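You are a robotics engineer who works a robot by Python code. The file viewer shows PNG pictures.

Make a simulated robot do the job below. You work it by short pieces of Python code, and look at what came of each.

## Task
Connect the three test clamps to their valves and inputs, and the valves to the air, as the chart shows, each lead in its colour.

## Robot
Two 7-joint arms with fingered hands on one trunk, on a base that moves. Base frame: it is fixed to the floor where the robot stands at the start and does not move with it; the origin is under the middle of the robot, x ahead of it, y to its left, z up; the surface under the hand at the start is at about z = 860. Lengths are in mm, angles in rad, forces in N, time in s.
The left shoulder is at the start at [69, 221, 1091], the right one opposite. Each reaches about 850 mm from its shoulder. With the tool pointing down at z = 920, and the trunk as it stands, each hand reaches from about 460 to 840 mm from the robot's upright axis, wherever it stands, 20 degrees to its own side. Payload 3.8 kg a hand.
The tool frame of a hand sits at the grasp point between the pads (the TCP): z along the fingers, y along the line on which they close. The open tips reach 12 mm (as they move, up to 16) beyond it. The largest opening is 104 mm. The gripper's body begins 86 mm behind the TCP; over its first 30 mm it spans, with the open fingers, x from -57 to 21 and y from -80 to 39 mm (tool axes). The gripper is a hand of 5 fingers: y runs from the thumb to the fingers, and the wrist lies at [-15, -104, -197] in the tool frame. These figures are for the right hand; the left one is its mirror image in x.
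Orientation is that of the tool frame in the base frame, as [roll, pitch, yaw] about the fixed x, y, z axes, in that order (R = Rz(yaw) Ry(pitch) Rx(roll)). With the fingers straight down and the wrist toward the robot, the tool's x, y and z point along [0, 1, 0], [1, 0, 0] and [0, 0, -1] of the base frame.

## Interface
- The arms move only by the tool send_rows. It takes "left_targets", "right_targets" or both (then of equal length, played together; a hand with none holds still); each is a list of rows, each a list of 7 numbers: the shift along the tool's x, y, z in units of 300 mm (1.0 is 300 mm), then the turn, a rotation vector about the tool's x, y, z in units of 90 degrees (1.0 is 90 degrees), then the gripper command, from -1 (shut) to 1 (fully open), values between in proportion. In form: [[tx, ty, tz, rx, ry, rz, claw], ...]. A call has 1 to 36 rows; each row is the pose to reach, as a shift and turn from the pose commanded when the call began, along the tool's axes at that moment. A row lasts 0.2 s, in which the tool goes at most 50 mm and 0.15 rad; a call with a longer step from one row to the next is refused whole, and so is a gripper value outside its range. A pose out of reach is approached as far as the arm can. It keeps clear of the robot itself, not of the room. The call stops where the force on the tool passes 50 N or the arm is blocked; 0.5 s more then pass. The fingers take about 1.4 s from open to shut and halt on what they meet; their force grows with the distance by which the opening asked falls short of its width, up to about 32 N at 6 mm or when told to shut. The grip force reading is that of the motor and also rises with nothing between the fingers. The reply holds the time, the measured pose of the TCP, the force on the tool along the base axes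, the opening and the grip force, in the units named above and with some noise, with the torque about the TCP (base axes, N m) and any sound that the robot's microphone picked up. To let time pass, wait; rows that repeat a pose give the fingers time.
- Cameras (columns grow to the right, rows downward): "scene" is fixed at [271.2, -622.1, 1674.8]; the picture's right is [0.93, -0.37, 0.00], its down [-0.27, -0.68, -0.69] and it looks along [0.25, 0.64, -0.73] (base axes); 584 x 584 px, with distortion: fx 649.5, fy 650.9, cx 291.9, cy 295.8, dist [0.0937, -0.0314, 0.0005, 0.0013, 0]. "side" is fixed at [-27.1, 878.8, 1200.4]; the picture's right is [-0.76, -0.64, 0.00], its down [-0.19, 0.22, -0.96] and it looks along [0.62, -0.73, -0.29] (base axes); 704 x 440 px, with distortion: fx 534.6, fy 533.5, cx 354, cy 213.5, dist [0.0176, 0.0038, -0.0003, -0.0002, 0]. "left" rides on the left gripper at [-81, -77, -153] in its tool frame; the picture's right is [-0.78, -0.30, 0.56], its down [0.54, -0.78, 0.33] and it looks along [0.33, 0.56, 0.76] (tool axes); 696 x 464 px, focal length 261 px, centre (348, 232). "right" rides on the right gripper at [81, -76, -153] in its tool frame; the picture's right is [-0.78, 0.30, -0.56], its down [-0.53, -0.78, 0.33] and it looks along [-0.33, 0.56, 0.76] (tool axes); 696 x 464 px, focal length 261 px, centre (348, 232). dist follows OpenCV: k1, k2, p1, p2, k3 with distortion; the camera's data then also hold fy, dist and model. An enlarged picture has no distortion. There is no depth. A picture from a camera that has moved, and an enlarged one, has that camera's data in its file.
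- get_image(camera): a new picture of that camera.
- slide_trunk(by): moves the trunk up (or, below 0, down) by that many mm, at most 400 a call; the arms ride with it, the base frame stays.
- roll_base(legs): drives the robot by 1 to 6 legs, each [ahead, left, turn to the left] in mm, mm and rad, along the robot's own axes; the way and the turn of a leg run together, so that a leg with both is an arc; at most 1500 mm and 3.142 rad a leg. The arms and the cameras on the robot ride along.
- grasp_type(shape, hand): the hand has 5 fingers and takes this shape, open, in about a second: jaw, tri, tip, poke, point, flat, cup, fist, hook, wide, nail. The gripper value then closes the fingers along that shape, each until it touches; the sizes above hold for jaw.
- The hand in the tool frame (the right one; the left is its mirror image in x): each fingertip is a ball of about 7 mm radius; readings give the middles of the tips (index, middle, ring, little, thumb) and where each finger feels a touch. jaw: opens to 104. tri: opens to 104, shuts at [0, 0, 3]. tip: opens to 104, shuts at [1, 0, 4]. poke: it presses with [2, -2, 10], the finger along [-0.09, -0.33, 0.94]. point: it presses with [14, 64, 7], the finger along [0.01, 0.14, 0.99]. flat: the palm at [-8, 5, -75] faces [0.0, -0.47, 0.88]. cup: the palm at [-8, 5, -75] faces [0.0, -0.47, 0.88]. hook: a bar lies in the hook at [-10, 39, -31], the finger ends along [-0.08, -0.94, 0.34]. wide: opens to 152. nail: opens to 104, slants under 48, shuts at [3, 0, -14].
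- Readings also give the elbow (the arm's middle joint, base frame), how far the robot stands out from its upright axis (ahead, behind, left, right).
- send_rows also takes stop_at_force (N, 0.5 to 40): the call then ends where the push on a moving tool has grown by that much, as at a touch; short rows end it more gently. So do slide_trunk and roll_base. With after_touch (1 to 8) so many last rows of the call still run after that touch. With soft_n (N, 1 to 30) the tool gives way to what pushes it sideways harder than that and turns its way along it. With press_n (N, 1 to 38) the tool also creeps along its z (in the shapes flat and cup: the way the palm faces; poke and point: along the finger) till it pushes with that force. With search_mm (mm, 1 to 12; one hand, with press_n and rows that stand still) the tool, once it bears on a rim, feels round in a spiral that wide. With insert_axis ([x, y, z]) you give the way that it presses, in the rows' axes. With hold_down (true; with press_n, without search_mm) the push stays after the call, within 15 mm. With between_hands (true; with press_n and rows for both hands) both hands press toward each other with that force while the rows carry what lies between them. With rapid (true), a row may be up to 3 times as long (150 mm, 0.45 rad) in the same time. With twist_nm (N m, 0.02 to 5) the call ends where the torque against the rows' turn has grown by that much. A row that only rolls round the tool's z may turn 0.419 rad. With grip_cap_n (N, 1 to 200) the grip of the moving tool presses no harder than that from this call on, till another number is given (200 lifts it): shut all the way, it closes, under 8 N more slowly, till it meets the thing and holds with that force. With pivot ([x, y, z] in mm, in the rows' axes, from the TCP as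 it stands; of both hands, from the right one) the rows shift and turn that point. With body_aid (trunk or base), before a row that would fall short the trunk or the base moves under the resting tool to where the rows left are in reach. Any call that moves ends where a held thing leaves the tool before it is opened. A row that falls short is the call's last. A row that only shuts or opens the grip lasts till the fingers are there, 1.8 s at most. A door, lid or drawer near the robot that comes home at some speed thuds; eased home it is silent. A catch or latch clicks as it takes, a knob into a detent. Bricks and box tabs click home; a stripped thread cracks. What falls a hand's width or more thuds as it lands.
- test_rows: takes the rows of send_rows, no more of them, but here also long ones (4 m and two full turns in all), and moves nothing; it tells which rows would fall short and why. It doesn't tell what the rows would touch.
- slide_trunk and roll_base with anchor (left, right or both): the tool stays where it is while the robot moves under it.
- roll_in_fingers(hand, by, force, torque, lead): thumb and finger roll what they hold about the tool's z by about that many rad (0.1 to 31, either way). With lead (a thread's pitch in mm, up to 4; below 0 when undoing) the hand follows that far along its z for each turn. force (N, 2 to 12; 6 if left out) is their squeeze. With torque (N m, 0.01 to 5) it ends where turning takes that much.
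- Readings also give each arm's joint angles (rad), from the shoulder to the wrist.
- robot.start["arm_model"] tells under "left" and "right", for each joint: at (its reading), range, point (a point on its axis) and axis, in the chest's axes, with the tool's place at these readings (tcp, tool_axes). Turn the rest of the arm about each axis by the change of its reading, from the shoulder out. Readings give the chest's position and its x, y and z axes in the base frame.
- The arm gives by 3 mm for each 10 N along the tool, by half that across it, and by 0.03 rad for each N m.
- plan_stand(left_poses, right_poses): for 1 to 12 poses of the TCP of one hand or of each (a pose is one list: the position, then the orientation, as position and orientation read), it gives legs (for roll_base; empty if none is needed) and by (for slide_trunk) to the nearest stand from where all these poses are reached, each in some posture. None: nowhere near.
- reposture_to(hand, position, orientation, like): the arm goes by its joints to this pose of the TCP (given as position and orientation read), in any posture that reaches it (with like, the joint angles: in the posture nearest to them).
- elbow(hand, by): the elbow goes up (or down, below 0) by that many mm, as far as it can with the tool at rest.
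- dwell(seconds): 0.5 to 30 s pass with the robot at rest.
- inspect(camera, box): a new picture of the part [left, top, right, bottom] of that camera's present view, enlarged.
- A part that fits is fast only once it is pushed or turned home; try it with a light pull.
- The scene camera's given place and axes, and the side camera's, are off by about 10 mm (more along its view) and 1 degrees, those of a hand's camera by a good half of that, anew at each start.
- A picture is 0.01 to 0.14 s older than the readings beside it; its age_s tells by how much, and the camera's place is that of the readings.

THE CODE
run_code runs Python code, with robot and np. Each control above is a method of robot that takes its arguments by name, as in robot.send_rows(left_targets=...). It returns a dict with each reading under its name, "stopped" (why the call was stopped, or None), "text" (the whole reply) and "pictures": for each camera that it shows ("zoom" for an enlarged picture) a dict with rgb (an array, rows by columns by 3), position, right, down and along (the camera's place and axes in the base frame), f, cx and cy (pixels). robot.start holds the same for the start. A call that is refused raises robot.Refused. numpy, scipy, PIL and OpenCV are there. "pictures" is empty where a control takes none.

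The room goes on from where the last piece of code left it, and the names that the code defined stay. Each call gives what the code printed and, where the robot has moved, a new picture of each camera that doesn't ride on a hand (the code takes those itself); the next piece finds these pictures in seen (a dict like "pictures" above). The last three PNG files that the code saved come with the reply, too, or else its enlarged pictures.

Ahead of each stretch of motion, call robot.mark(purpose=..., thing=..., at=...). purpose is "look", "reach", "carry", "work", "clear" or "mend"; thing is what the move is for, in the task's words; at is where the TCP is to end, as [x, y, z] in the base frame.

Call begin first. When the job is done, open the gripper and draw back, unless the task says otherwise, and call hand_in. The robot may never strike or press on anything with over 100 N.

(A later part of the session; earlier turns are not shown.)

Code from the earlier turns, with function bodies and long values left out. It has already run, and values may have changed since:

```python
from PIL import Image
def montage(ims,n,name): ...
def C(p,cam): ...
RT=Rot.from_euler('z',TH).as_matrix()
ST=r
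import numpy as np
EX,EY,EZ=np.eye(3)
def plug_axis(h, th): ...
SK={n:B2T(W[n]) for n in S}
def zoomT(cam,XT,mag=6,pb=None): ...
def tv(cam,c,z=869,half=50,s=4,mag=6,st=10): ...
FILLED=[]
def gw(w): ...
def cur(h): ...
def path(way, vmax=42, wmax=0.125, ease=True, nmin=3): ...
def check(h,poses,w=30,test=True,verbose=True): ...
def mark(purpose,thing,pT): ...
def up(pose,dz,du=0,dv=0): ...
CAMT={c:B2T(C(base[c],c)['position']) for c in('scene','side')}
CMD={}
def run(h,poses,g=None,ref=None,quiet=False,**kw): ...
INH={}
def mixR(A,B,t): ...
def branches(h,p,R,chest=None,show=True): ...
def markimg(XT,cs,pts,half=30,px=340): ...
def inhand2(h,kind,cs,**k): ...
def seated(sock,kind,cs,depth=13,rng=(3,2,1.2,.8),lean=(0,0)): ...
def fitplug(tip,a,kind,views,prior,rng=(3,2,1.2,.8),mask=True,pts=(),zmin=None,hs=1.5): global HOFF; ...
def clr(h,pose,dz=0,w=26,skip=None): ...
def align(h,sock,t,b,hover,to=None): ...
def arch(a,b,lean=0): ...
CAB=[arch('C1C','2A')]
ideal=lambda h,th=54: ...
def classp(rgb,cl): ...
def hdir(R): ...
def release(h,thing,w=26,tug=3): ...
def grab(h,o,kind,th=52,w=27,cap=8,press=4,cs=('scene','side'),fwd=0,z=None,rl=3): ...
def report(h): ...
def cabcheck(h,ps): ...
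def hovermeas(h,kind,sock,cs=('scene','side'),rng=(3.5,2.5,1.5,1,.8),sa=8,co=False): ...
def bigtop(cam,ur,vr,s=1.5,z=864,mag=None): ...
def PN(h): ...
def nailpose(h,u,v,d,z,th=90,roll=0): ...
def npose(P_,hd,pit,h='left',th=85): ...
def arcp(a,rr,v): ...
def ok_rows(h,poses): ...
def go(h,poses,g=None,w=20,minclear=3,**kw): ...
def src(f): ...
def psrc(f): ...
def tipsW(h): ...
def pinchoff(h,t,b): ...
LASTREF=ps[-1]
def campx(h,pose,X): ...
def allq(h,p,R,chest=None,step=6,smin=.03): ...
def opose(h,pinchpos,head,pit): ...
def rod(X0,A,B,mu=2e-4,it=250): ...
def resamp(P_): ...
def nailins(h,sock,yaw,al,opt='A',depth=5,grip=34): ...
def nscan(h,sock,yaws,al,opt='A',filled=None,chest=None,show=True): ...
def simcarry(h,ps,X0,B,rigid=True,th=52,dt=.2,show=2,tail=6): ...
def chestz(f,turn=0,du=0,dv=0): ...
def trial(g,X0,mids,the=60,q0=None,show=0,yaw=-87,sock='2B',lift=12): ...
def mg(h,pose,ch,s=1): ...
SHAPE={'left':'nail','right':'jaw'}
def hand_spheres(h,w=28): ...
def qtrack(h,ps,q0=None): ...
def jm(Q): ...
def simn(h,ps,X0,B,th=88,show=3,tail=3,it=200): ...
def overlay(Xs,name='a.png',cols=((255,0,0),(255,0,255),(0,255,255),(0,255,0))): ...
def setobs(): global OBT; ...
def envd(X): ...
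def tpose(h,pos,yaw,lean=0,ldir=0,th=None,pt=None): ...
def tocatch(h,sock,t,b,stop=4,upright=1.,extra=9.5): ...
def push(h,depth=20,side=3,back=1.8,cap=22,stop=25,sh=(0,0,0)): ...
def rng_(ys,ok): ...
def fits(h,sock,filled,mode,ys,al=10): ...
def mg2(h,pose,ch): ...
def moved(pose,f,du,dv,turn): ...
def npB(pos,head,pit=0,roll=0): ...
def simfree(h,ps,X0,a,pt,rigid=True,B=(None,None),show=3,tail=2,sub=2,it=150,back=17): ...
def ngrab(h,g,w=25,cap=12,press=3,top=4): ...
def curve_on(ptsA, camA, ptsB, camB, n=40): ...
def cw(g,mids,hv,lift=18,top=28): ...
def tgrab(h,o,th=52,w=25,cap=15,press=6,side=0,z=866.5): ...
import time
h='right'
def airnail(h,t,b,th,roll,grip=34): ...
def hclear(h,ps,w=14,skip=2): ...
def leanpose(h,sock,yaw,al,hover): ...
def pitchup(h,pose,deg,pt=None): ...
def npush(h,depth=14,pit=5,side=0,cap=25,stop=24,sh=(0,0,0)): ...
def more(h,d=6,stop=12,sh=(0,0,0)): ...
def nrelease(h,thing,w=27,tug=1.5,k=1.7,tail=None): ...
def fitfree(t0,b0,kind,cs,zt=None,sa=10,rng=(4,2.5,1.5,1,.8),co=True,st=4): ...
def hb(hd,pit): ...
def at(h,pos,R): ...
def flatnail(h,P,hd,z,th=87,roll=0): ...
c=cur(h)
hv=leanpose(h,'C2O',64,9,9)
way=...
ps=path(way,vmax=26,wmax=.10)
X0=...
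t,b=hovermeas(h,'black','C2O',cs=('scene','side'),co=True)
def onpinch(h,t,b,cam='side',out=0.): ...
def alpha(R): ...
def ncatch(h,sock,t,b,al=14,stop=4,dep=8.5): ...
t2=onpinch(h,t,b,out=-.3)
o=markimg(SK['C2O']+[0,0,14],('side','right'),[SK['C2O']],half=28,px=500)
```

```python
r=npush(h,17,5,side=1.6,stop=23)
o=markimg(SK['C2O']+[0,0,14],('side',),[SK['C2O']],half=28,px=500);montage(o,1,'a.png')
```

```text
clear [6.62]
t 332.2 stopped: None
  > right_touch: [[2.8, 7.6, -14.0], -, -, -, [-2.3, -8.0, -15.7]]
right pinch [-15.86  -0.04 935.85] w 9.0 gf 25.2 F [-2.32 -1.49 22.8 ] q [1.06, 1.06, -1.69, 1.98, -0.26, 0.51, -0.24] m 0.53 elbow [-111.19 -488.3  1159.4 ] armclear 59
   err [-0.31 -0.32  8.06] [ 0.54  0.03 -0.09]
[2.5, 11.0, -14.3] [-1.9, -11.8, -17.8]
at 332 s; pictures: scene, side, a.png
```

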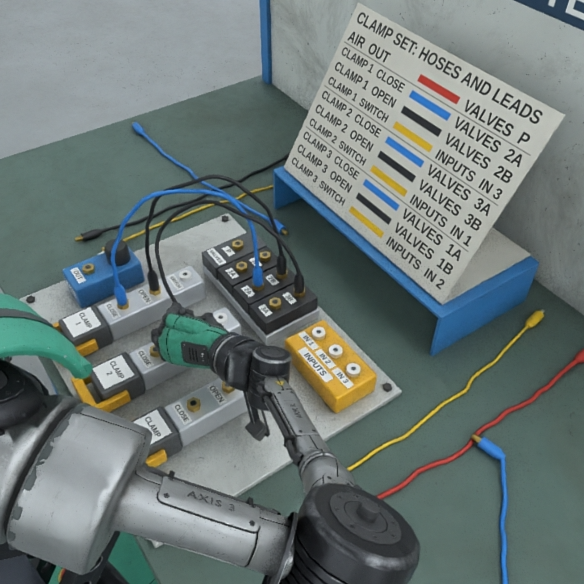

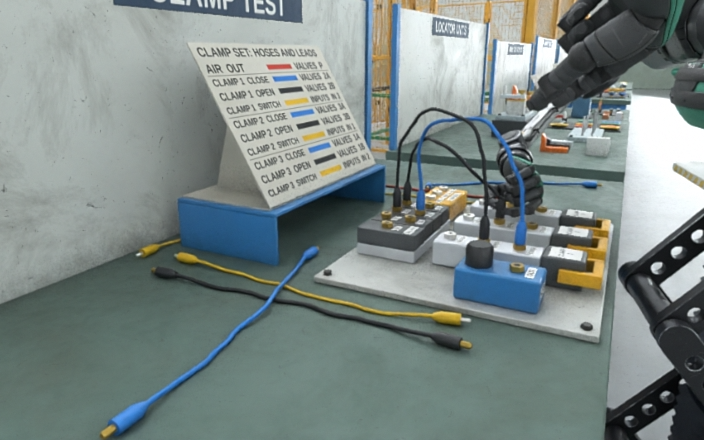

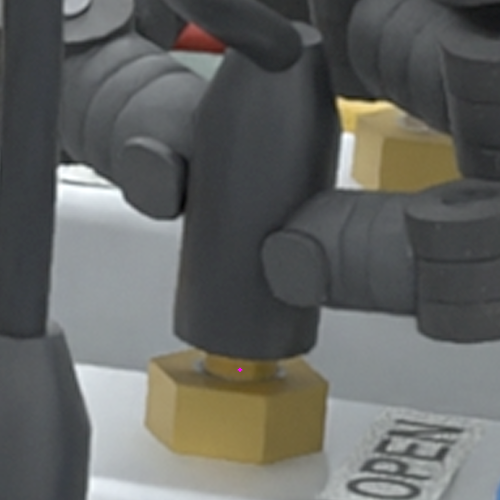

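```python
def clv(h):
    I,T=tipsW(h);cl=I-T;cl[2]=0;return cl/np.linalg.norm(cl)
print(np.array(ST['right_ft_force'])@RT,clv(h))
r=more(h,2,8,-clv(h)*2.8)
o=markimg(SK['C2O']+[0,0,14],('side',),[SK['C2O']],half=28,px=500);montage(o,1,'a.png')
```

```text
[-2.32 -1.49 22.8 ] [-0.86  0.51  0.  ]
t 333.1 stopped: None
  > right_touch: [[3.0, 7.8, -14.0], -, -, -, [-1.5, -7.3, -16.4]]
  > heard: snap
right pinch [-14.96  -0.98 931.74] w 8.9 gf 24.7 F [-3.45  0.22 16.3 ] q [1.05, 1.06, -1.69, 1.97, -0.26, 0.52, -0.25] m 0.54 elbow [-107.31 -488.02 1156.3 ] armclear 56
   err [-1.81  0.18  5.96] [0.48 0.17 0.  ]
at 333 s; pictures: scene, side, a.png
```

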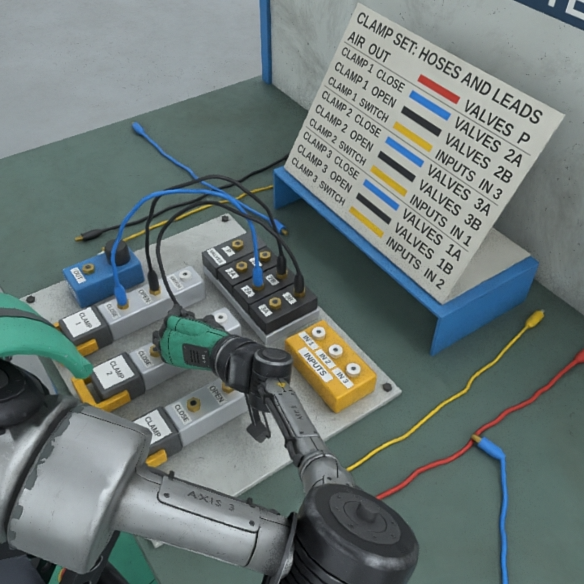

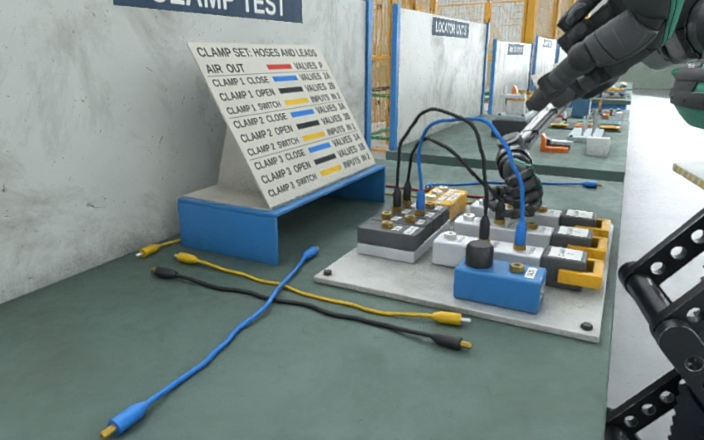

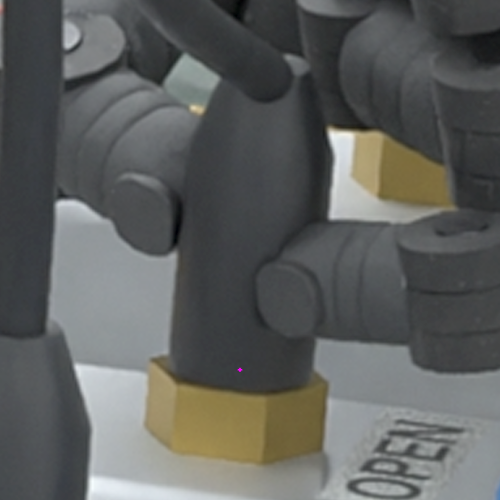

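```python
def nrelease(h,thing,w=25,tug=3):
    c=cur(h);d=c[0]-LASTREF[0]+[0,0,tug];mark('clear',thing,c[0]+[0,0,5])
    ps=[(c[0]+d*f,c[1]) for f in(.5,1,1,1)]
    r=run(h,ps,g=[-1,-1,gw(w),gw(w)],ref=c);CMD[h]=None;return r
r=nrelease(h,'black lead in clamp 2 OPEN');FILLED.append('C2O');print(ST['right_fingertips'])
t,b,tl=seated('C2O','black',('side',))
PT,PB_=fitfree(np.array([223,-348,868.]),hb(110,0),'blue',('scene','side'),860.3,sa=15,st=8)
Image.fromarray(tv('scene',(235,-375),half=70,s=4,mag=5)).save('a.png')
zs=zoomT('side',[60,-30,1000],3);Image.fromarray(zs['rgb']).save('b.png')
```

```text
t 335.2 stopped: None
  > left_mean force: [0.05, 0.12, -0.04]
  > right_mean force: [0.3, -0.37, 0.35]
  > right_touch: [-, [-9.3, 2.3, -23.5], -, -, -]
right pinch [-12.81  -1.1  933.94] w 25.6 gf 0.1 F [ 0.59 -0.97  0.2 ] q [1.06, 1.07, -1.69, 1.98, -0.26, 0.51, -0.25] m 0.53 elbow [-110.78 -488.71 1157.8 ] armclear 59
   err [ 3.94 -0.29 -6.76] [-0.07 -0.26 -0.31]
[[1.8, 19.7, -13.7], [-9.6, -3.8, -47.8], [-24.8, -6.5, -57.4], [-36.9, -8.0, -62.9], [2.9, -19.6, -14.8]]
C2O depth 10.8 lean [  0.64 -17.48] edges [26] sd [0.23 0.83 0.33 0.74 0.86]
tip [ 232.73 -365.82  868.05] pinch [ 238.97 -399.2   869.61] heading 100.6 pitch 2.6 [38, 33] [0.17 0.22 0.32 0.92 0.74]
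at 335 s; pictures: scene, side, m.png, a.png, b.png
```

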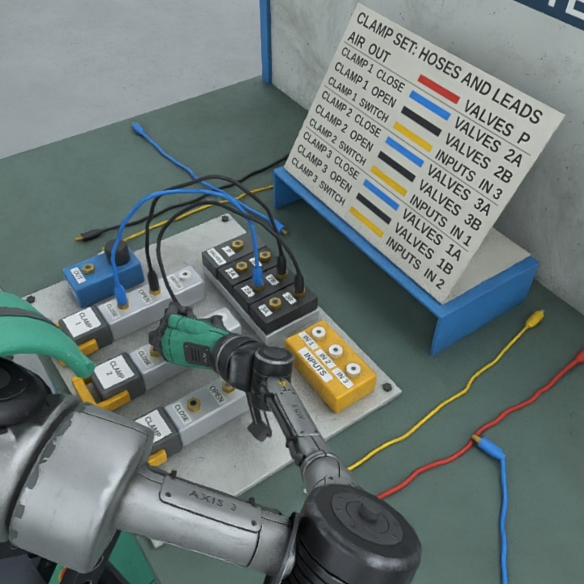

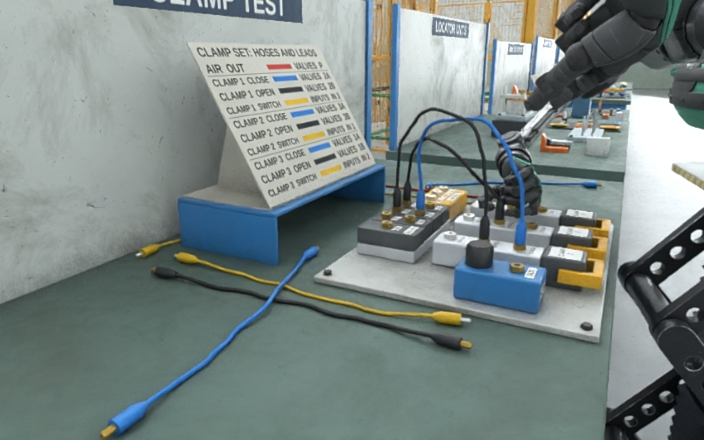

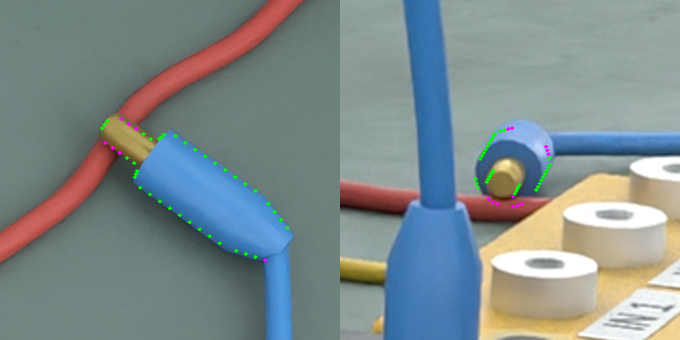

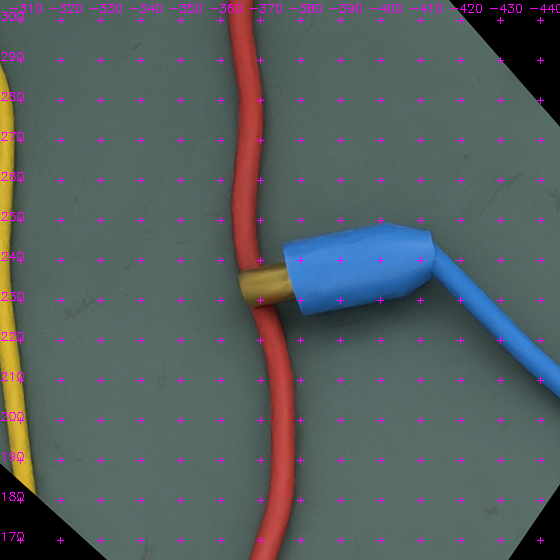

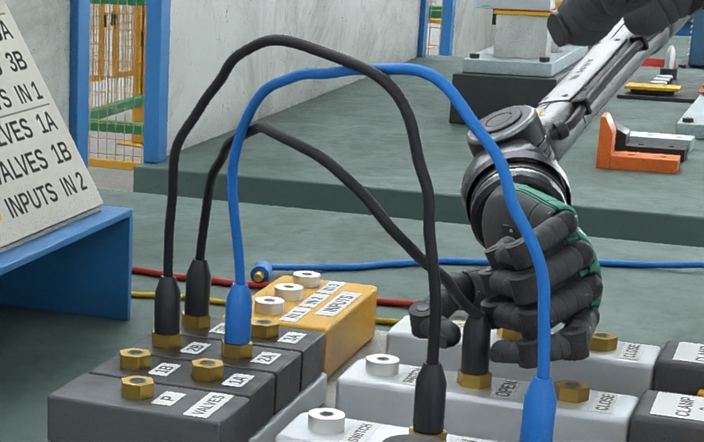

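```python
sc=C(seen['scene'],'scene')
cv=curve_on([(465,302),(420,258),(370,200),(310,152),(260,128),(220,160),(205,225)],zs,[(178,305),(162,280),(156,240),(165,213),(200,198),(240,210),(270,232),(298,268),(300,285)],sc);print(cv.round())
CAB.append(np.r_[[SK['C2O']+[0,0,36]],cv[:,:3],[SK['3B']+[0,0,36]]]);setobs()
SHAPE[h]='nail'
for s_,ys in(('3A',range(15,75,5)),('C2C',range(35,100,5)),('C2S',range(30,125,5))):
    print(s_,dict(zip(ys,fits(h,s_,FILLED+(['3A','C2C'] if s_=='C2S' else []),'N',ys,12).round())))
g=flatnail(h,PT-PB_*33.5,100.6,867.6,84,-1.5);clr(h,g,w=24);branches(h,*g)
c=cur(h);pre=up(g,32)
way=[c,(c[0]-c[1][:,2]*38+[0,0,8],c[1]),at(h,(20,-170,1015),mixR(c[1],g[1],.25)),at(h,(170,-340,985),mixR(c[1],g[1],.75)),pre]
ps=path(way,vmax=38,wmax=.12);print(hclear(h,ps,25).round());check(h,ps,25)
```

```text
[[ -25.   46.  978.    0.]
 [  -9.   87. 1009.    0.]
 [  14.  105. 1041.    0.]
 [ 114. -113. 1024.    0.]
 [  89.   64. 1066.    0.]
 [ 133.    7. 1036.    0.]
 [ 159.  -43.  984.    1.]]
3A {15: np.float64(-8.0), 20: np.float64(3.0), 25: np.float64(8.0), 30: np.float64(11.0), 35: np.float64(15.0), 40: np.float64(15.0), 45: np.float64(7.0), 50: np.float64(-8.0), 55: np.float64(-24.0), 60: np.float64(-25.0), 65: np.float64(-25.0), 70: np.float64(-25.0)}
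C2C {35: np.float64(-6.0), 40: np.float64(1.0), 45: np.float64(6.0), 50: np.float64(9.0), 55: np.float64(9.0), 60: np.float64(9.0), 65: np.float64(9.0), 70: np.float64(8.0), 75: np.float64(5.0), 80: np.float64(2.0), 85: np.float64(-0.0), 90: np.float64(-2.0), 95: np.float64(-2.0)}
C2S {30: np.float64(-9.0), 35: np.float64(-10.0), 40: np.float64(-9.0), 45: np.float64(-10.0), 50: np.float64(-9.0), 55: np.float64(-5.0), 60: np.float64(-9.0), 65: np.float64(-11.0), 70: np.float64(-9.0), 75: np.float64(-6.0), 80: np.float64(-18.0), 85: np.float64(-31.0), 90: np.float64(-31.0), 95: np.float64(-31.0), 100: np.float64(-31.0), 105: np.float64(-31.0), 110: np.float64(-20.0), 115: np.float64(-10.0), 120: np.float64(-1.0)}
clear env 0 table [  3. -30. -15.] | nuts 144 [  85.  -83. -162.] | plugs 286 [  85.  -83. -162.]
   q6+1 0.36 [1.62, -0.03, 2.2, 1.38, 2.27, 1.0, 1.43] elbow [ -15.04 -231.29 1232.01]
   q6-1 1.13 [0.99, 1.28, -1.39, 1.38, 1.43, -0.45, 0.23] elbow [-148.47 -526.84 1188.65]
[  1.  24.  43.  55.  63.  75.  87.  93.  89.  85.  85.  88.  92.  97. 102. 104. 108. 107. 104.  99.  90.  77.  63.  47.  36.  32.]
26 rows; min: hand 18@0, plugs -0@0, arm 68@0, other 435@0, body 146@2, joint% 18@25 panel  jump 0.91 qend [-0.97, 2.28, 0.03, 1.45, 0.95, 0.13, 1.44]
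   test: every row is in reach
at 335 s; pictures: scene, side
```

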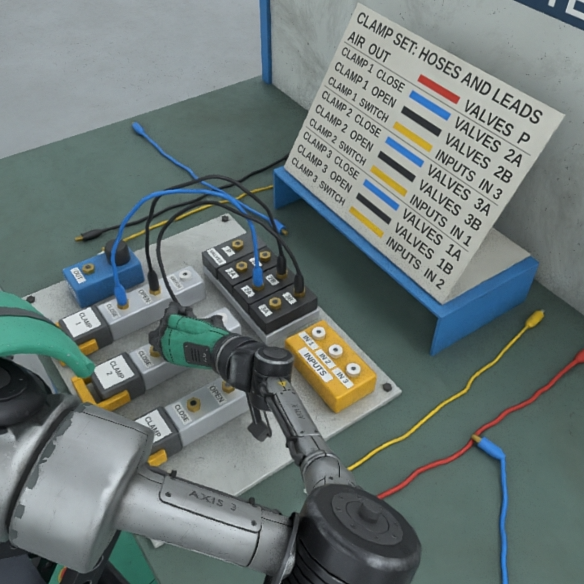

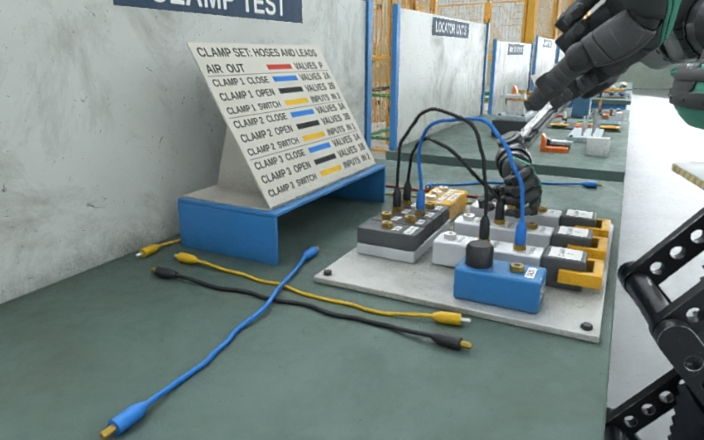

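```python
CAB[-1][4]=[50,95,1062];setobs()
Q=qtrack(h,ps);print(Q[::3].round(2))
hv=nailins(h,'3A',37,10,'A',-9,33.5)
way2=[g,up(g,25),at(h,(170,-365,965),mixR(g[1],hv[1],.15)),at(h,(30,-250,1010),mixR(g[1],hv[1],.55)),at(h,(55,-110,1005),mixR(g[1],hv[1],.9)),up(hv,10),hv]
ps2=path(way2,vmax=32,wmax=.11);print(len(ps2),hclear(h,ps2).round());Q2=qtrack(h,ps+[g]+ps2);print(Q2[len(ps)::4].round(2));branches(h,*hv)
X0=resamp([(242,-413,866),(207,-445,863),(100,-510,863),(-10,-565,863),(-116,-599,866)]);print(np.linalg.norm(np.diff(X0,axis=0),axis=1).sum())
o=simfree(h,ps2,X0,plug_axis(h,np.radians(85)),PN(h),rigid=False,show=4,back=16)
```

```text
[[ 1.07  1.1  -1.69  2.01 -0.26  0.51 -0.25]
 [ 1.11  1.41 -1.72  2.19 -0.08  0.54 -0.24]
 [ 0.31  1.63 -0.89  2.23  0.2   0.55 -0.16]
 [ 0.34  1.76 -0.95  2.2   0.55  0.54 -0.17]
 [ 0.4   1.8  -0.98  2.15  0.74  0.44 -0.02]
 [ 0.32  1.8  -0.86  2.06  0.85  0.28  0.2 ]
 [-0.05  1.81 -0.47  1.94  0.9   0.1   0.5 ]
 [-0.59  1.95 -0.03  1.74  0.91  0.02  0.9 ]
 [-0.95  2.26  0.03  1.48  0.98  0.12  1.36]]
26 [  9.  34.  57.  75.  89.  96. 103. 110. 110. 108. 108. 110. 111. 109. 103.  97.  92.  88.  81.  73.  66.  61.  54.  30.  20.  18.]
[[-1.12  2.22  0.17  1.38  0.91  0.1   1.4 ]
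 [-0.56  1.81  0.04  1.78  1.12 -0.2   0.64]
 [ 0.83  1.83 -1.31  2.23 -0.01 -0.21  1.25]
 [ 1.46  2.01 -2.03  2.47 -0.84 -0.15  1.45]
 [ 1.64  1.87 -2.29  2.45 -1.71 -0.23  1.87]
 [ 1.74  1.5  -2.4   2.32 -1.82 -0.38  1.72]
 [ 1.61  1.05 -2.22  1.98 -1.9  -0.46  1.74]]
   q6+1 0.64 [1.14, 1.07, -1.7, 1.87, 0.69, 0.34, -1.05] elbow [-105.26 -486.48 1169.94]
   q6-1 0.59 [1.37, 1.04, -1.98, 1.87, -2.18, -0.42, 1.9] elbow [ -88.63 -478.09 1196.2 ]
407.4073734922317
0 [ 239. -399.  876.] piv 0 skew 0 q1 [ 159. -474.  864.] mid [  70. -526.  863.] q3 [ -23. -571.  863.] end [-117. -611.  862.] dir -157/2
4 [ 174. -367.  963.] piv 0 skew 0 q1 [ 130. -446.  902.] mid [  61. -513.  868.] q3 [ -25. -570.  863.] end [-118. -613.  862.] dir -156/2
8 [  90. -319.  996.] piv 0 skew 0 q1 [  68. -395.  928.] mid [  21. -471.  878.] q3 [ -43. -549.  863.] end [-118. -619.  862.] dir -139/2
12 [  33. -263. 1010.] piv 0 skew 0 q1 [  10. -344.  955.] mid [ -26. -426.  904.] q3 [ -67. -515.  874.] end [-110. -608.  861.] dir -115/5
16 [  34. -196. 1008.] piv 0 skew 0 q1 [  14. -276.  957.] mid [ -16. -360.  906.] q3 [ -50. -452.  875.] end [ -85. -548.  861.] dir -110/6
20 [  52. -118. 1005.] piv 0 skew 0 q1 [  32. -195.  957.] mid [   4. -280.  906.] q3 [ -27. -373.  875.] end [ -59. -470.  861.] dir -108/6
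24 [117. -42. 976.] piv 0 skew 0 q1 [  85. -119.  933.] mid [  48. -205.  889.] q3 [   9. -297.  868.] end [ -31. -392.  862.] dir -113/3
26 [117. -42. 969.] piv 0 skew 0 q1 [  86. -117.  923.] mid [  49. -204.  883.] q3 [   9. -298.  867.] end [ -31. -392.  862.] dir -113/2
at 335 s; pictures: none, as the robot has not moved
```

```python
mark('reach','blue lead for clamp 2 CLOSE',g[0])
r=go(h,ps,gw(24),w=25,minclear=0)
t,b,tl0=seated('C2O','black',('scene','side'))
PT2,PB2=fitfree(PT,PB_,'blue',('scene','side','right'),None,sa=5,st=3,co=False,rng=(2.5,1.5,1,.8));print(HOFF)
```

```text
26 rows; min: hand 18@0, plugs -0@0, arm 68@0, other 435@0, body 146@2, joint% 18@25 panel  jump 0.91 qend [-0.97, 2.28, 0.03, 1.45, 0.95, 0.13, 1.44]
t 341.0 stopped: None
right pinch [ 240.37 -398.55  884.02] w 24.4 gf 0.0 F [-0.61  0.46  0.2 ] q [-1.0, 2.2, 0.12, 1.45, 0.36, 0.09, 1.94] m 0.16 elbow [ -83.29 -472.68 1318.5 ] armclear 158
   err [0.48 0.26 2.73] [ 0.09 -0.06  0.1 ]
C2O depth 12.9 lean [-1.81 -5.85] edges [35, 32] sd [0.11 0.2  0.2  0.34 0.52]
tip [ 232.52 -364.25  867.81] pinch [ 237.27 -397.63  872.13] heading 98.1 pitch 7.3 [0, 27, 34] [0.52 1.33 0.61 1.29 1.07]
[array([-1.94, -0.92,  1.72])]
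at 341 s; pictures: scene, side, m.png
```

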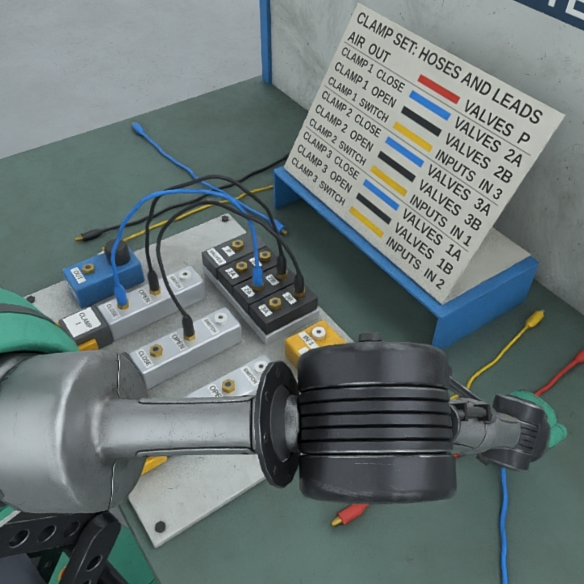

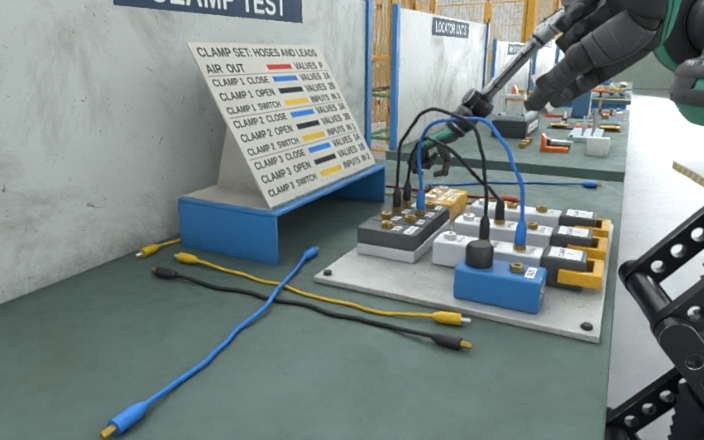

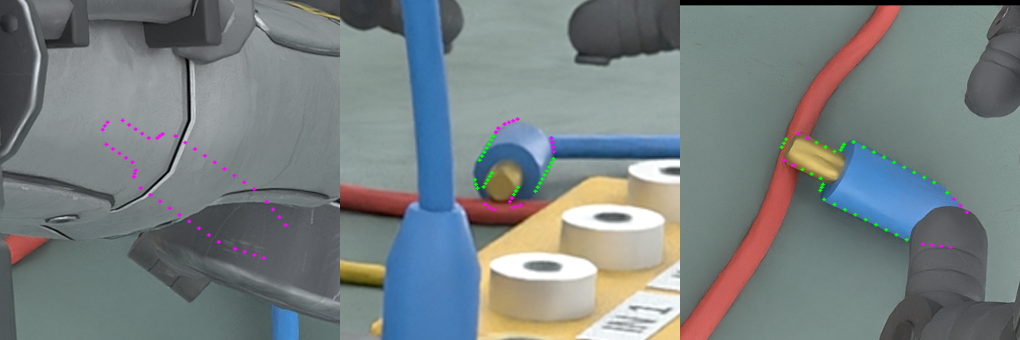

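```python
g=flatnail(h,PT-PB_*33.5+[-.5,0,0],100,867.6,84,-1.5)
r=ngrab(h,g,w=24)
p,R=cur(h);INH[h]=((PT-p)@R,PB_@R)
t,b,tl=inhand2(h,'blue',('side','right'));report(h);montage(tl,len(tl),'m.png')
```

```text
t 342.4 stopped: None
right pinch [ 239.75 -398.2   850.02] w 24.4 gf 0.1 F [ 0.09  0.39 -0.5 ] q [-1.15, 2.17, 0.26, 1.39, 0.35, 0.06, 1.9] m -0.00 elbow [ -83.26 -477.63 1288.1 ] armclear 126
   err [ 0.35  0.63 -3.27] [-0.08 -0.09  0.13]
t 345.2 stopped: None
  > left_mean force: [-0.13, 0.09, -0.19]
  > right_mean force: [-0.43, -0.43, 2.71]
  > right_touch: [[4.0, 7.3, -13.9], -, -, -, [1.2, -10.5, -13.4]]
right pinch [ 239.24 -398.58  849.22] w 10.1 gf 12.2 F [-0.27  0.17  3.2 ] q [-1.17, 2.16, 0.27, 1.38, 0.35, 0.06, 1.89] m -0.01 elbow [ -82.94 -478.84 1287.7 ] armclear 124
   err [ 0.12  0.75 -4.07] [ 0.04 -0.12  0.24]
   tips [  4.   11.2 -14. ] [  2.6 -14.6 -16.7] z [np.float64(867.7), np.float64(869.5)]
tip [ 232.21 -363.03  867.08] moved in hand [-0.52  2.78 -0.97] lean [-8.58 56.32] edges [29, 32] sd [0.5  1.32 0.54 1.06 0.78]
in hand: theta 77.8 skew 1.4 pinch from tip 34.9 lateral 0.5 outward -2.3
at 345 s; pictures: scene, side, m.png
```

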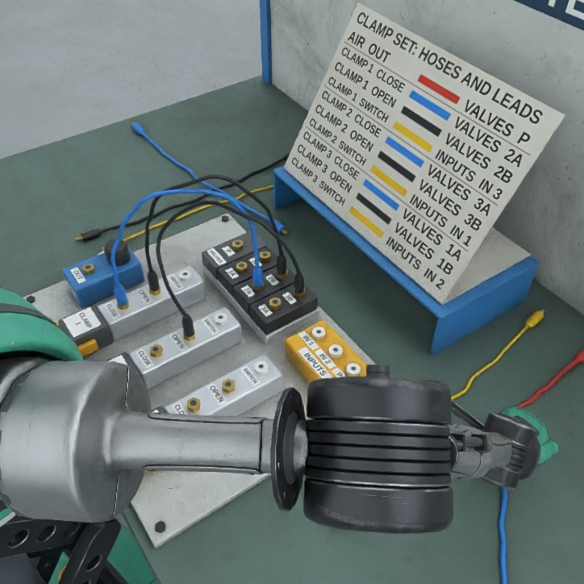

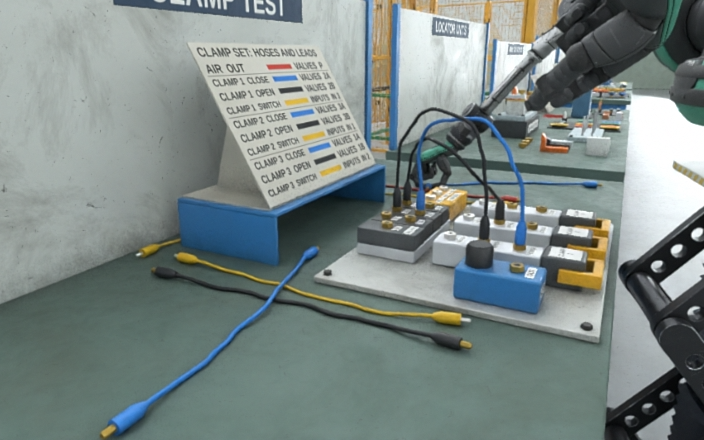

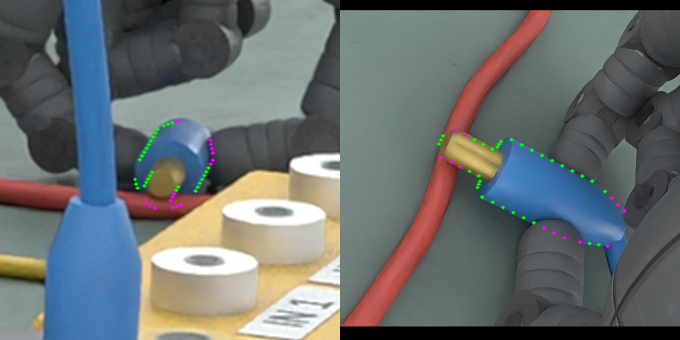

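```python
c=cur(h);INH[h]=(np.array([36.8,-1.2,-12.]),plug_axis(h,np.radians(83)))
hv=leanpose(h,'3A',37,10,9)
way=[c,up(c,25),at(h,(205,-365,960),mixR(c[1],hv[1],.2)),at(h,(120,-265,1005),mixR(c[1],hv[1],.6)),at(h,(92,-125,1003),mixR(c[1],hv[1],.92)),up(hv,10),hv]
ps=path(way,vmax=30,wmax=.105);print(len(ps),hclear(h,ps).round());check(h,ps,14);print(qtrack(h,ps)[::4].round(2))
o=simfree(h,ps,X0,INH[h][1],PN(h),rigid=False,show=5,back=16)
```

```text
27 [  8.  31.  48.  62.  73.  82.  88.  95. 101. 106. 107. 105. 102.  99.  94.  88.  82.  77.  75.  76.  74.  65.  58.  53.  26.  16.  15.]
27 rows; min: hand 8@0, plugs 13@26, arm 74@26, other 474@25, body 204@22, joint% 4@0 table  jump 1.15 qend [1.02, 1.06, -1.57, 1.86, -2.62, -0.31, 2.22]
   test: every row is in reach
[[-1.11  2.18  0.22  1.4   0.48  0.07  1.78]
 [-0.7   1.87  0.13  1.73  0.71 -0.09  1.  ]
 [ 0.42  1.67 -0.88  1.97 -0.17 -0.1   1.33]
 [ 0.92  1.72 -1.44  2.13 -1.61 -0.21  2.34]
 [ 0.79  1.66 -1.38  2.17 -2.   -0.36  2.31]
 [ 0.24  1.44 -0.79  2.14 -2.54 -0.31  2.38]
 [ 0.96  1.12 -1.46  1.94 -2.66 -0.26  2.31]]
0 [ 238. -398.  876.] piv 0 skew 0 q1 [ 158. -475.  864.] mid [  70. -527.  863.] q3 [ -23. -571.  863.] end [-118. -612.  862.] dir -157/2
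5 [ 207. -367.  958.] piv 0 skew 0 q1 [ 144. -436.  909.] mid [  67. -494.  875.] q3 [ -17. -552.  863.] end [-104. -607.  862.] dir -149/2
10 [ 156. -318.  993.] piv 0 skew 0 q1 [ 111. -388.  938.] mid [  50. -455.  890.] q3 [ -19. -527.  867.] end [ -92. -600.  862.] dir -135/2
15 [ 115. -252. 1005.] piv 0 skew 0 q1 [  82. -327.  953.] mid [  35. -403.  903.] q3 [ -17. -487.  873.] end [ -71. -574.  861.] dir -122/5
20 [  93. -155. 1004.] piv 0 skew 0 q1 [  68. -232.  955.] mid [  36. -315.  905.] q3 [   1. -407.  874.] end [ -37. -502.  861.] dir -111/6
25 [119. -40. 977.] piv 0 skew 0 q1 [  93. -119.  934.] mid [  63. -208.  890.] q3 [  31. -303.  868.] end [  -1. -400.  862.] dir -109/3
27 [119. -40. 970.] piv 0 skew 0 q1 [  94. -117.  924.] mid [  64. -206.  883.] q3 [  31. -302.  867.] end [  -1. -400.  862.] dir -109/2
at 345 s; pictures: scene, side
```

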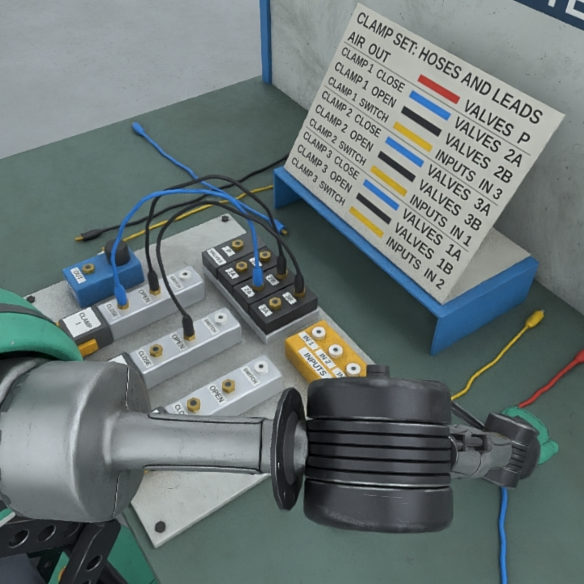

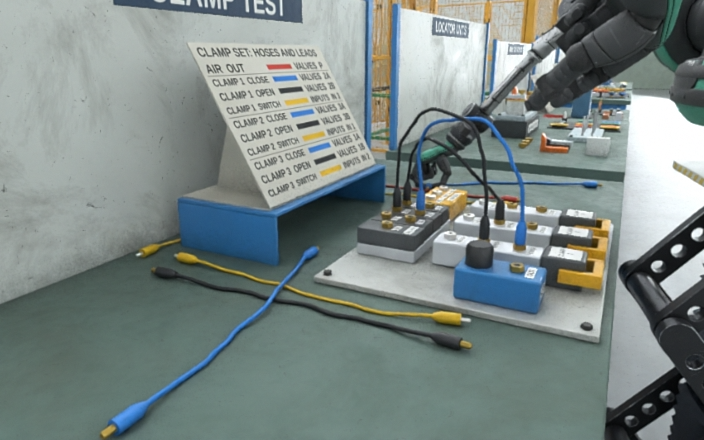

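```python
way=[c,up(c,25),at(h,(185,-365,960),mixR(c[1],hv[1],.2)),at(h,(50,-255,1005),mixR(c[1],hv[1],.6)),at(h,(50,-125,1003),mixR(c[1],hv[1],.92)),up(hv,10),hv]
ps=path(way,vmax=30,wmax=.105);print(len(ps),hclear(h,ps).round())
o=simfree(h,ps,X0,INH[h][1],PN(h),rigid=False,show=30,back=16)
mark('carry','blue lead to valve 3A',hv[0])
r=go(h,ps,-1,w=14,ref=c)
time.sleep(1.0)
t,b=hovermeas(h,'blue','3A',cs=('scene','side'),co=True)
```

```text
28 [  8.  30.  47.  61.  73.  81.  88.  94. 100. 105. 104. 102. 100. 100.  99.  93.  88.  83.  82.  82.  74.  66.  60.  56.  51.  27.  16.  15.]
0 [ 238. -398.  876.] piv 0 skew 0 q1 [ 158. -475.  864.] mid [  70. -527.  863.] q3 [ -23. -571.  863.] end [-118. -612.  862.] dir -157/2
28 [119. -40. 970.] piv 0 skew 0 q1 [  89. -115.  924.] mid [  53. -202.  883.] q3 [  14. -296.  867.] end [ -24. -391.  862.] dir -112/2
28 rows; min: hand 8@0, plugs 13@27, arm 76@27, other 473@25, body 164@22, joint% 4@0 table  jump 0.47 qend [1.19, 1.05, -1.78, 1.86, -2.37, -0.36, 2.03]
t 351.3 stopped: None
  > right_touch: [[3.2, 6.5, -13.8], -, -, -, [2.8, -9.1, -15.3]]
right pinch [135.35 -27.97 966.02] w 9.4 gf 11.9 F [-0.95  0.33 -0.4 ] q [1.1, 1.06, -1.66, 1.86, -2.49, -0.32, 2.13] m 0.37 elbow [-105.93 -484.03 1164.8 ] armclear 73
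   err [ 1.69  0.36 -2.9 ] [-0.27  0.1  -0.12]
in hand: theta 89.9 skew -3.4 pinch from tip 31.1 lateral 1.0 outward 0.7
tip-socket [ 0.85 -2.12  8.98] lean [-5.94 -8.92] edges [3, 18, 31] sd [0.15 0.35 0.22 0.27 0.45] [array([-1.49, -0.73, -1.39])]
at 351 s; pictures: scene, side, m.png
```

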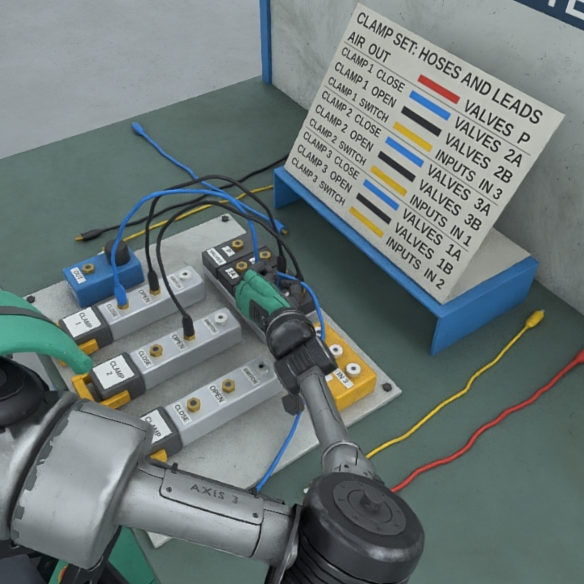

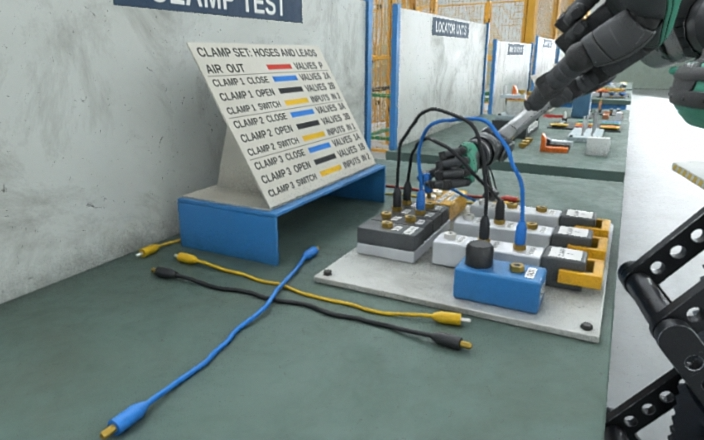

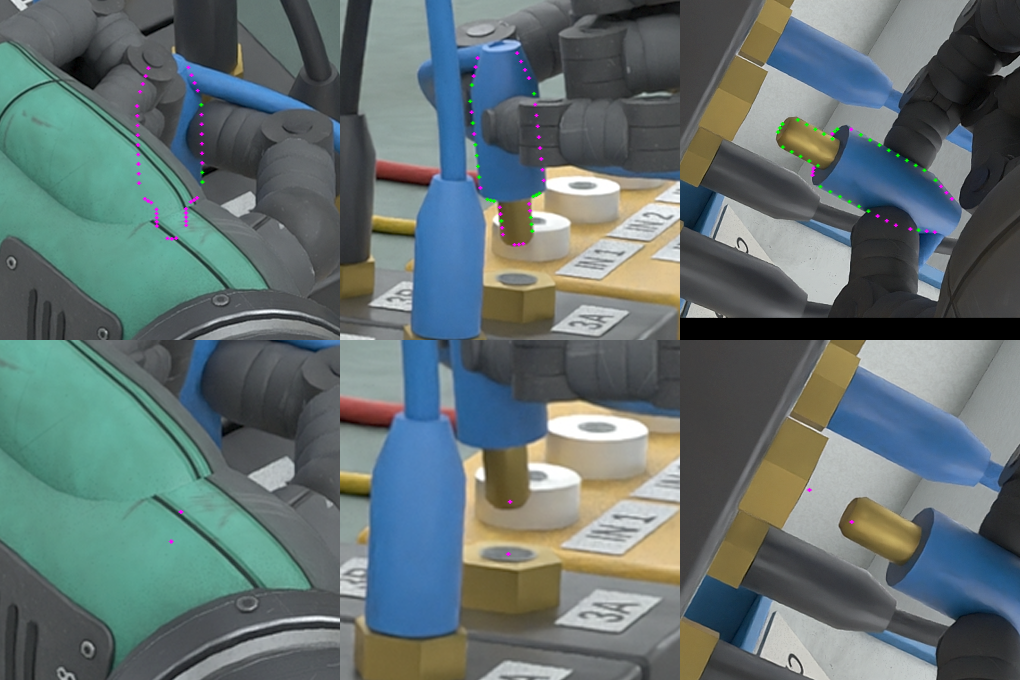

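```python
t2=t+[.6,-.3,-.3]
mark('work','blue lead into valve 3A',cur(h)[0]-[0,0,22])
r=ncatch(h,'3A',t2,b,al=13,stop=4.5)
o=markimg(SK['3A']+[0,0,14],('side','right'),[SK['3A']],half=28,px=500);montage(o,2,'a.png')
```

```text
clear [13. 12. 11. 11. 11. 11. 10. 11. 12. 13.]
t 354.0 stopped: stopped in row 10 (right hand): the force on the tool changed by as much as was asked; the commanded pose now lies on the row's line, as far along as the tool got
  > right_touch: [[3.8, 7.0, -13.5], -, -, -, [1.8, -9.0, -15.5]]
right pinch [132.14 -26.27 953.92] w 9.3 gf 11.8 F [ 0.58 -0.14  0.8 ] q [1.1, 1.04, -1.68, 1.84, -2.49, -0.31, 2.13] m 0.37 elbow [-104.09 -479.03 1163.5 ] armclear 65
   err [1.5  4.16 5.32] [ 0.69 -1.    0.06]
pinch over socket [ 1.51  4.15 27.9 ] L 31.4
at 354 s; pictures: scene, side, a.png
```

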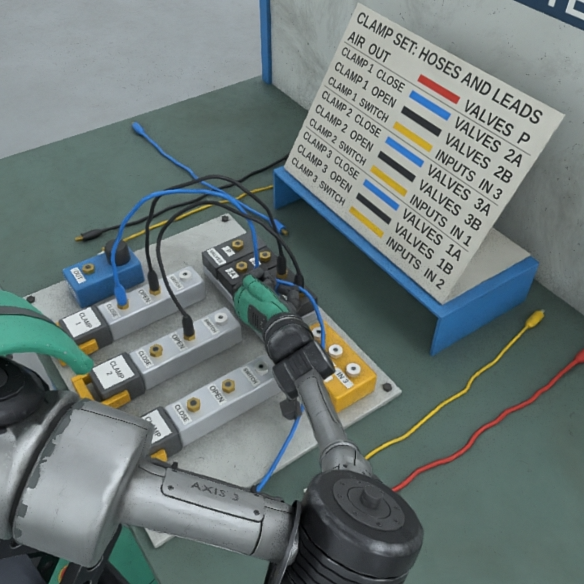

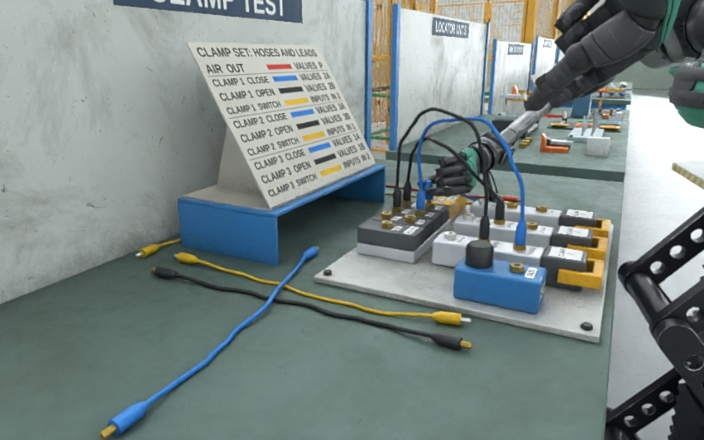

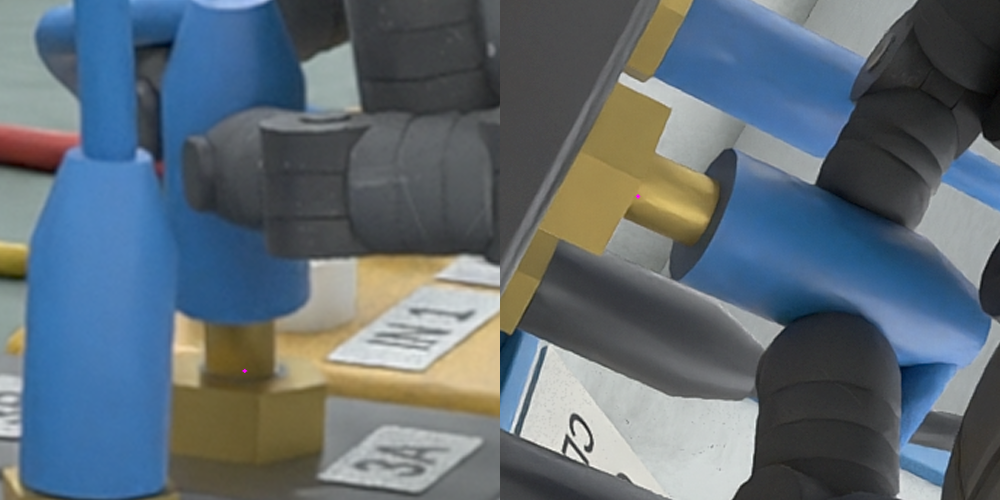

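```python
t,b=hovermeas(h,'blue','3A',cs=('scene','side'),co=False,rng=(2.5,1.5,1,.8))
I,T=tipsW(h);print((I+T)/2-SK['3A'],alpha(cur(h)[1]))
```

```text
in hand: theta 89.5 skew -6.9 pinch from tip 33.2 lateral 0.4 outward 0.8
tip-socket [-1.18 -2.73 -3.75] lean [ -4.64 -12.38] edges [4, 11, 23] sd [0.35 0.67 0.25 0.38 1.27] [array([-1.91, -0.69,  1.87])]
[ 1.07  3.7  28.77] 11.789410108303604
at 354 s; pictures: m.png
```

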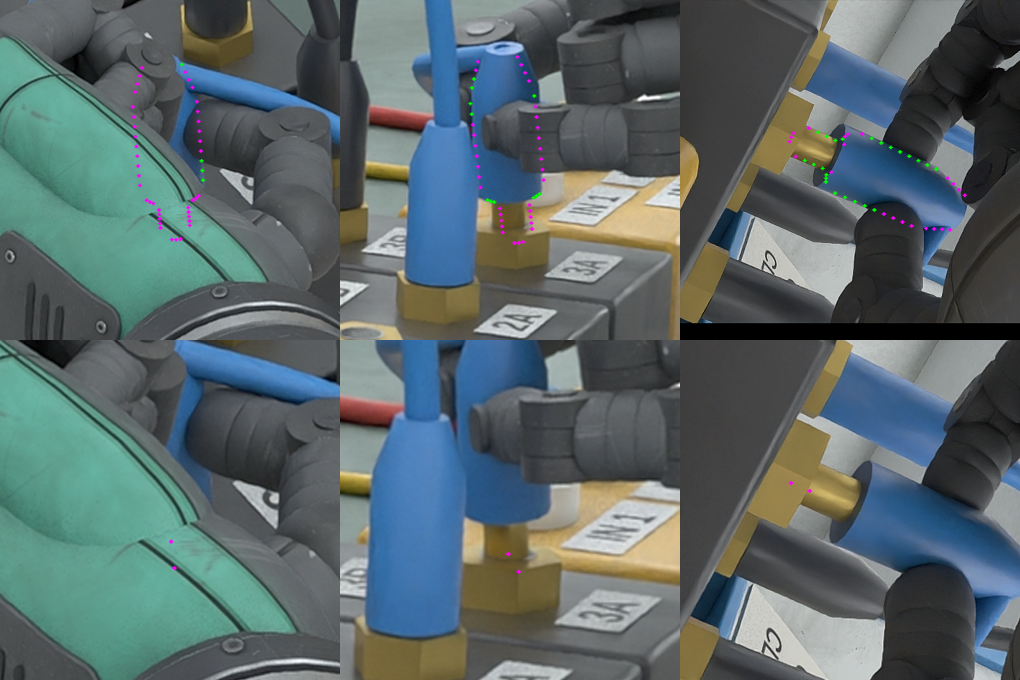

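```python
r=npush(h,19,6,side=3.2,stop=23,sh=(-1.4,-3.6,-1))
o=markimg(SK['3A']+[0,0,14],('side','right'),[SK['3A']],half=28,px=500);montage(o,2,'a.png')
```

```text
clear [4.61]
t 356.4 stopped: None
  > right_touch: [[3.0, 7.5, -12.9], -, -, -, [-1.7, -7.8, -15.2]]
  > heard: snap
right pinch [130.45 -30.76 938.16] w 7.6 gf 25.2 F [-0.86  1.55 17.1 ] q [1.25, 1.02, -1.85, 1.83, -2.47, -0.3, 2.23] m 0.40 elbow [ -88.9  -475.01 1175.7 ] armclear 70
   err [-1.86  1.9   6.12] [0.47 0.02 0.17]
[3.1, 11.2, -12.8] [-1.2, -11.4, -16.4]
at 356 s; pictures: scene, side, a.png
```

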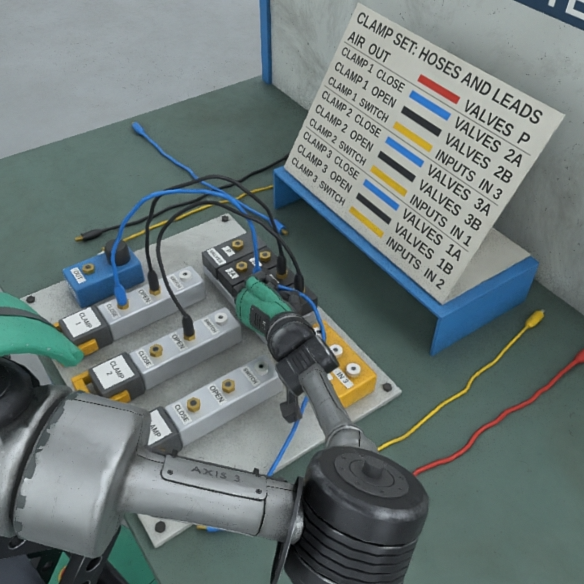

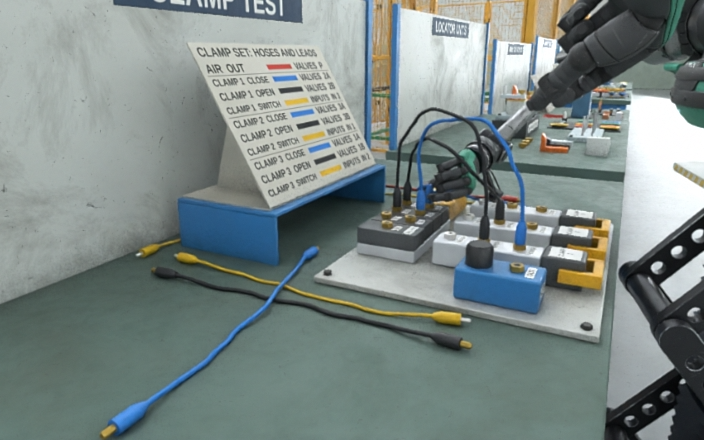

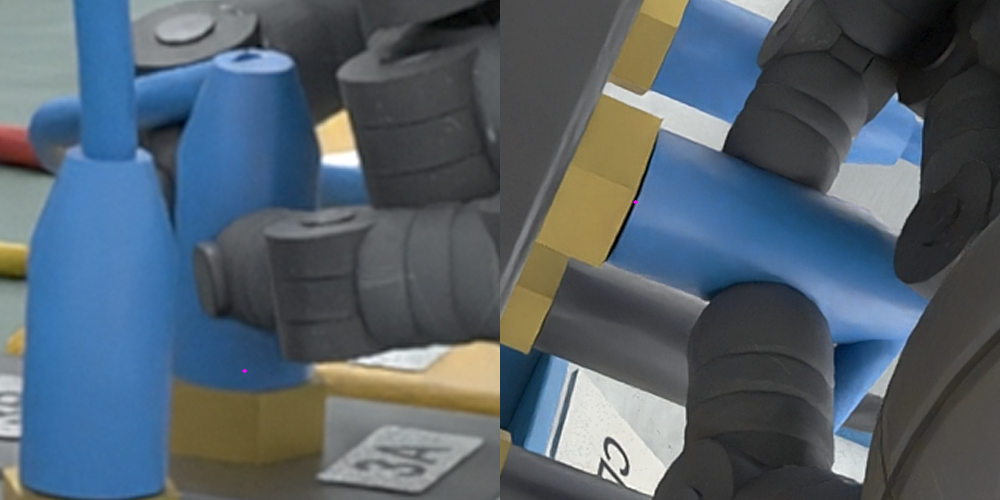

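```python
r=nrelease(h,'blue lead in valve 3A');FILLED.append('3A')
z=zoomT('scene',[-100,-270,880],3);Image.fromarray(z['rgb']).save('a.png')
zs=zoomT('side',[0,-250,900],3);Image.fromarray(zs['rgb']).save('b.png')
```

```text
t 357.9 stopped: None
  > left_mean force: [-0.25, -0.33, -0.3]
  > right_mean force: [-1.15, 0.22, 0.14]
right pinch [129.2  -32.13 939.82] w 28.3 gf 0.1 F [-1.41  0.14 -0.2 ] q [1.26, 1.03, -1.85, 1.85, -2.46, -0.27, 2.22] m 0.40 elbow [ -91.44 -476.14 1181.  ] armclear 72
   err [ 0.61 -3.24 -7.42] [-0.68  0.28 -0.24]
at 358 s; pictures: scene, side, a.png, b.png
```

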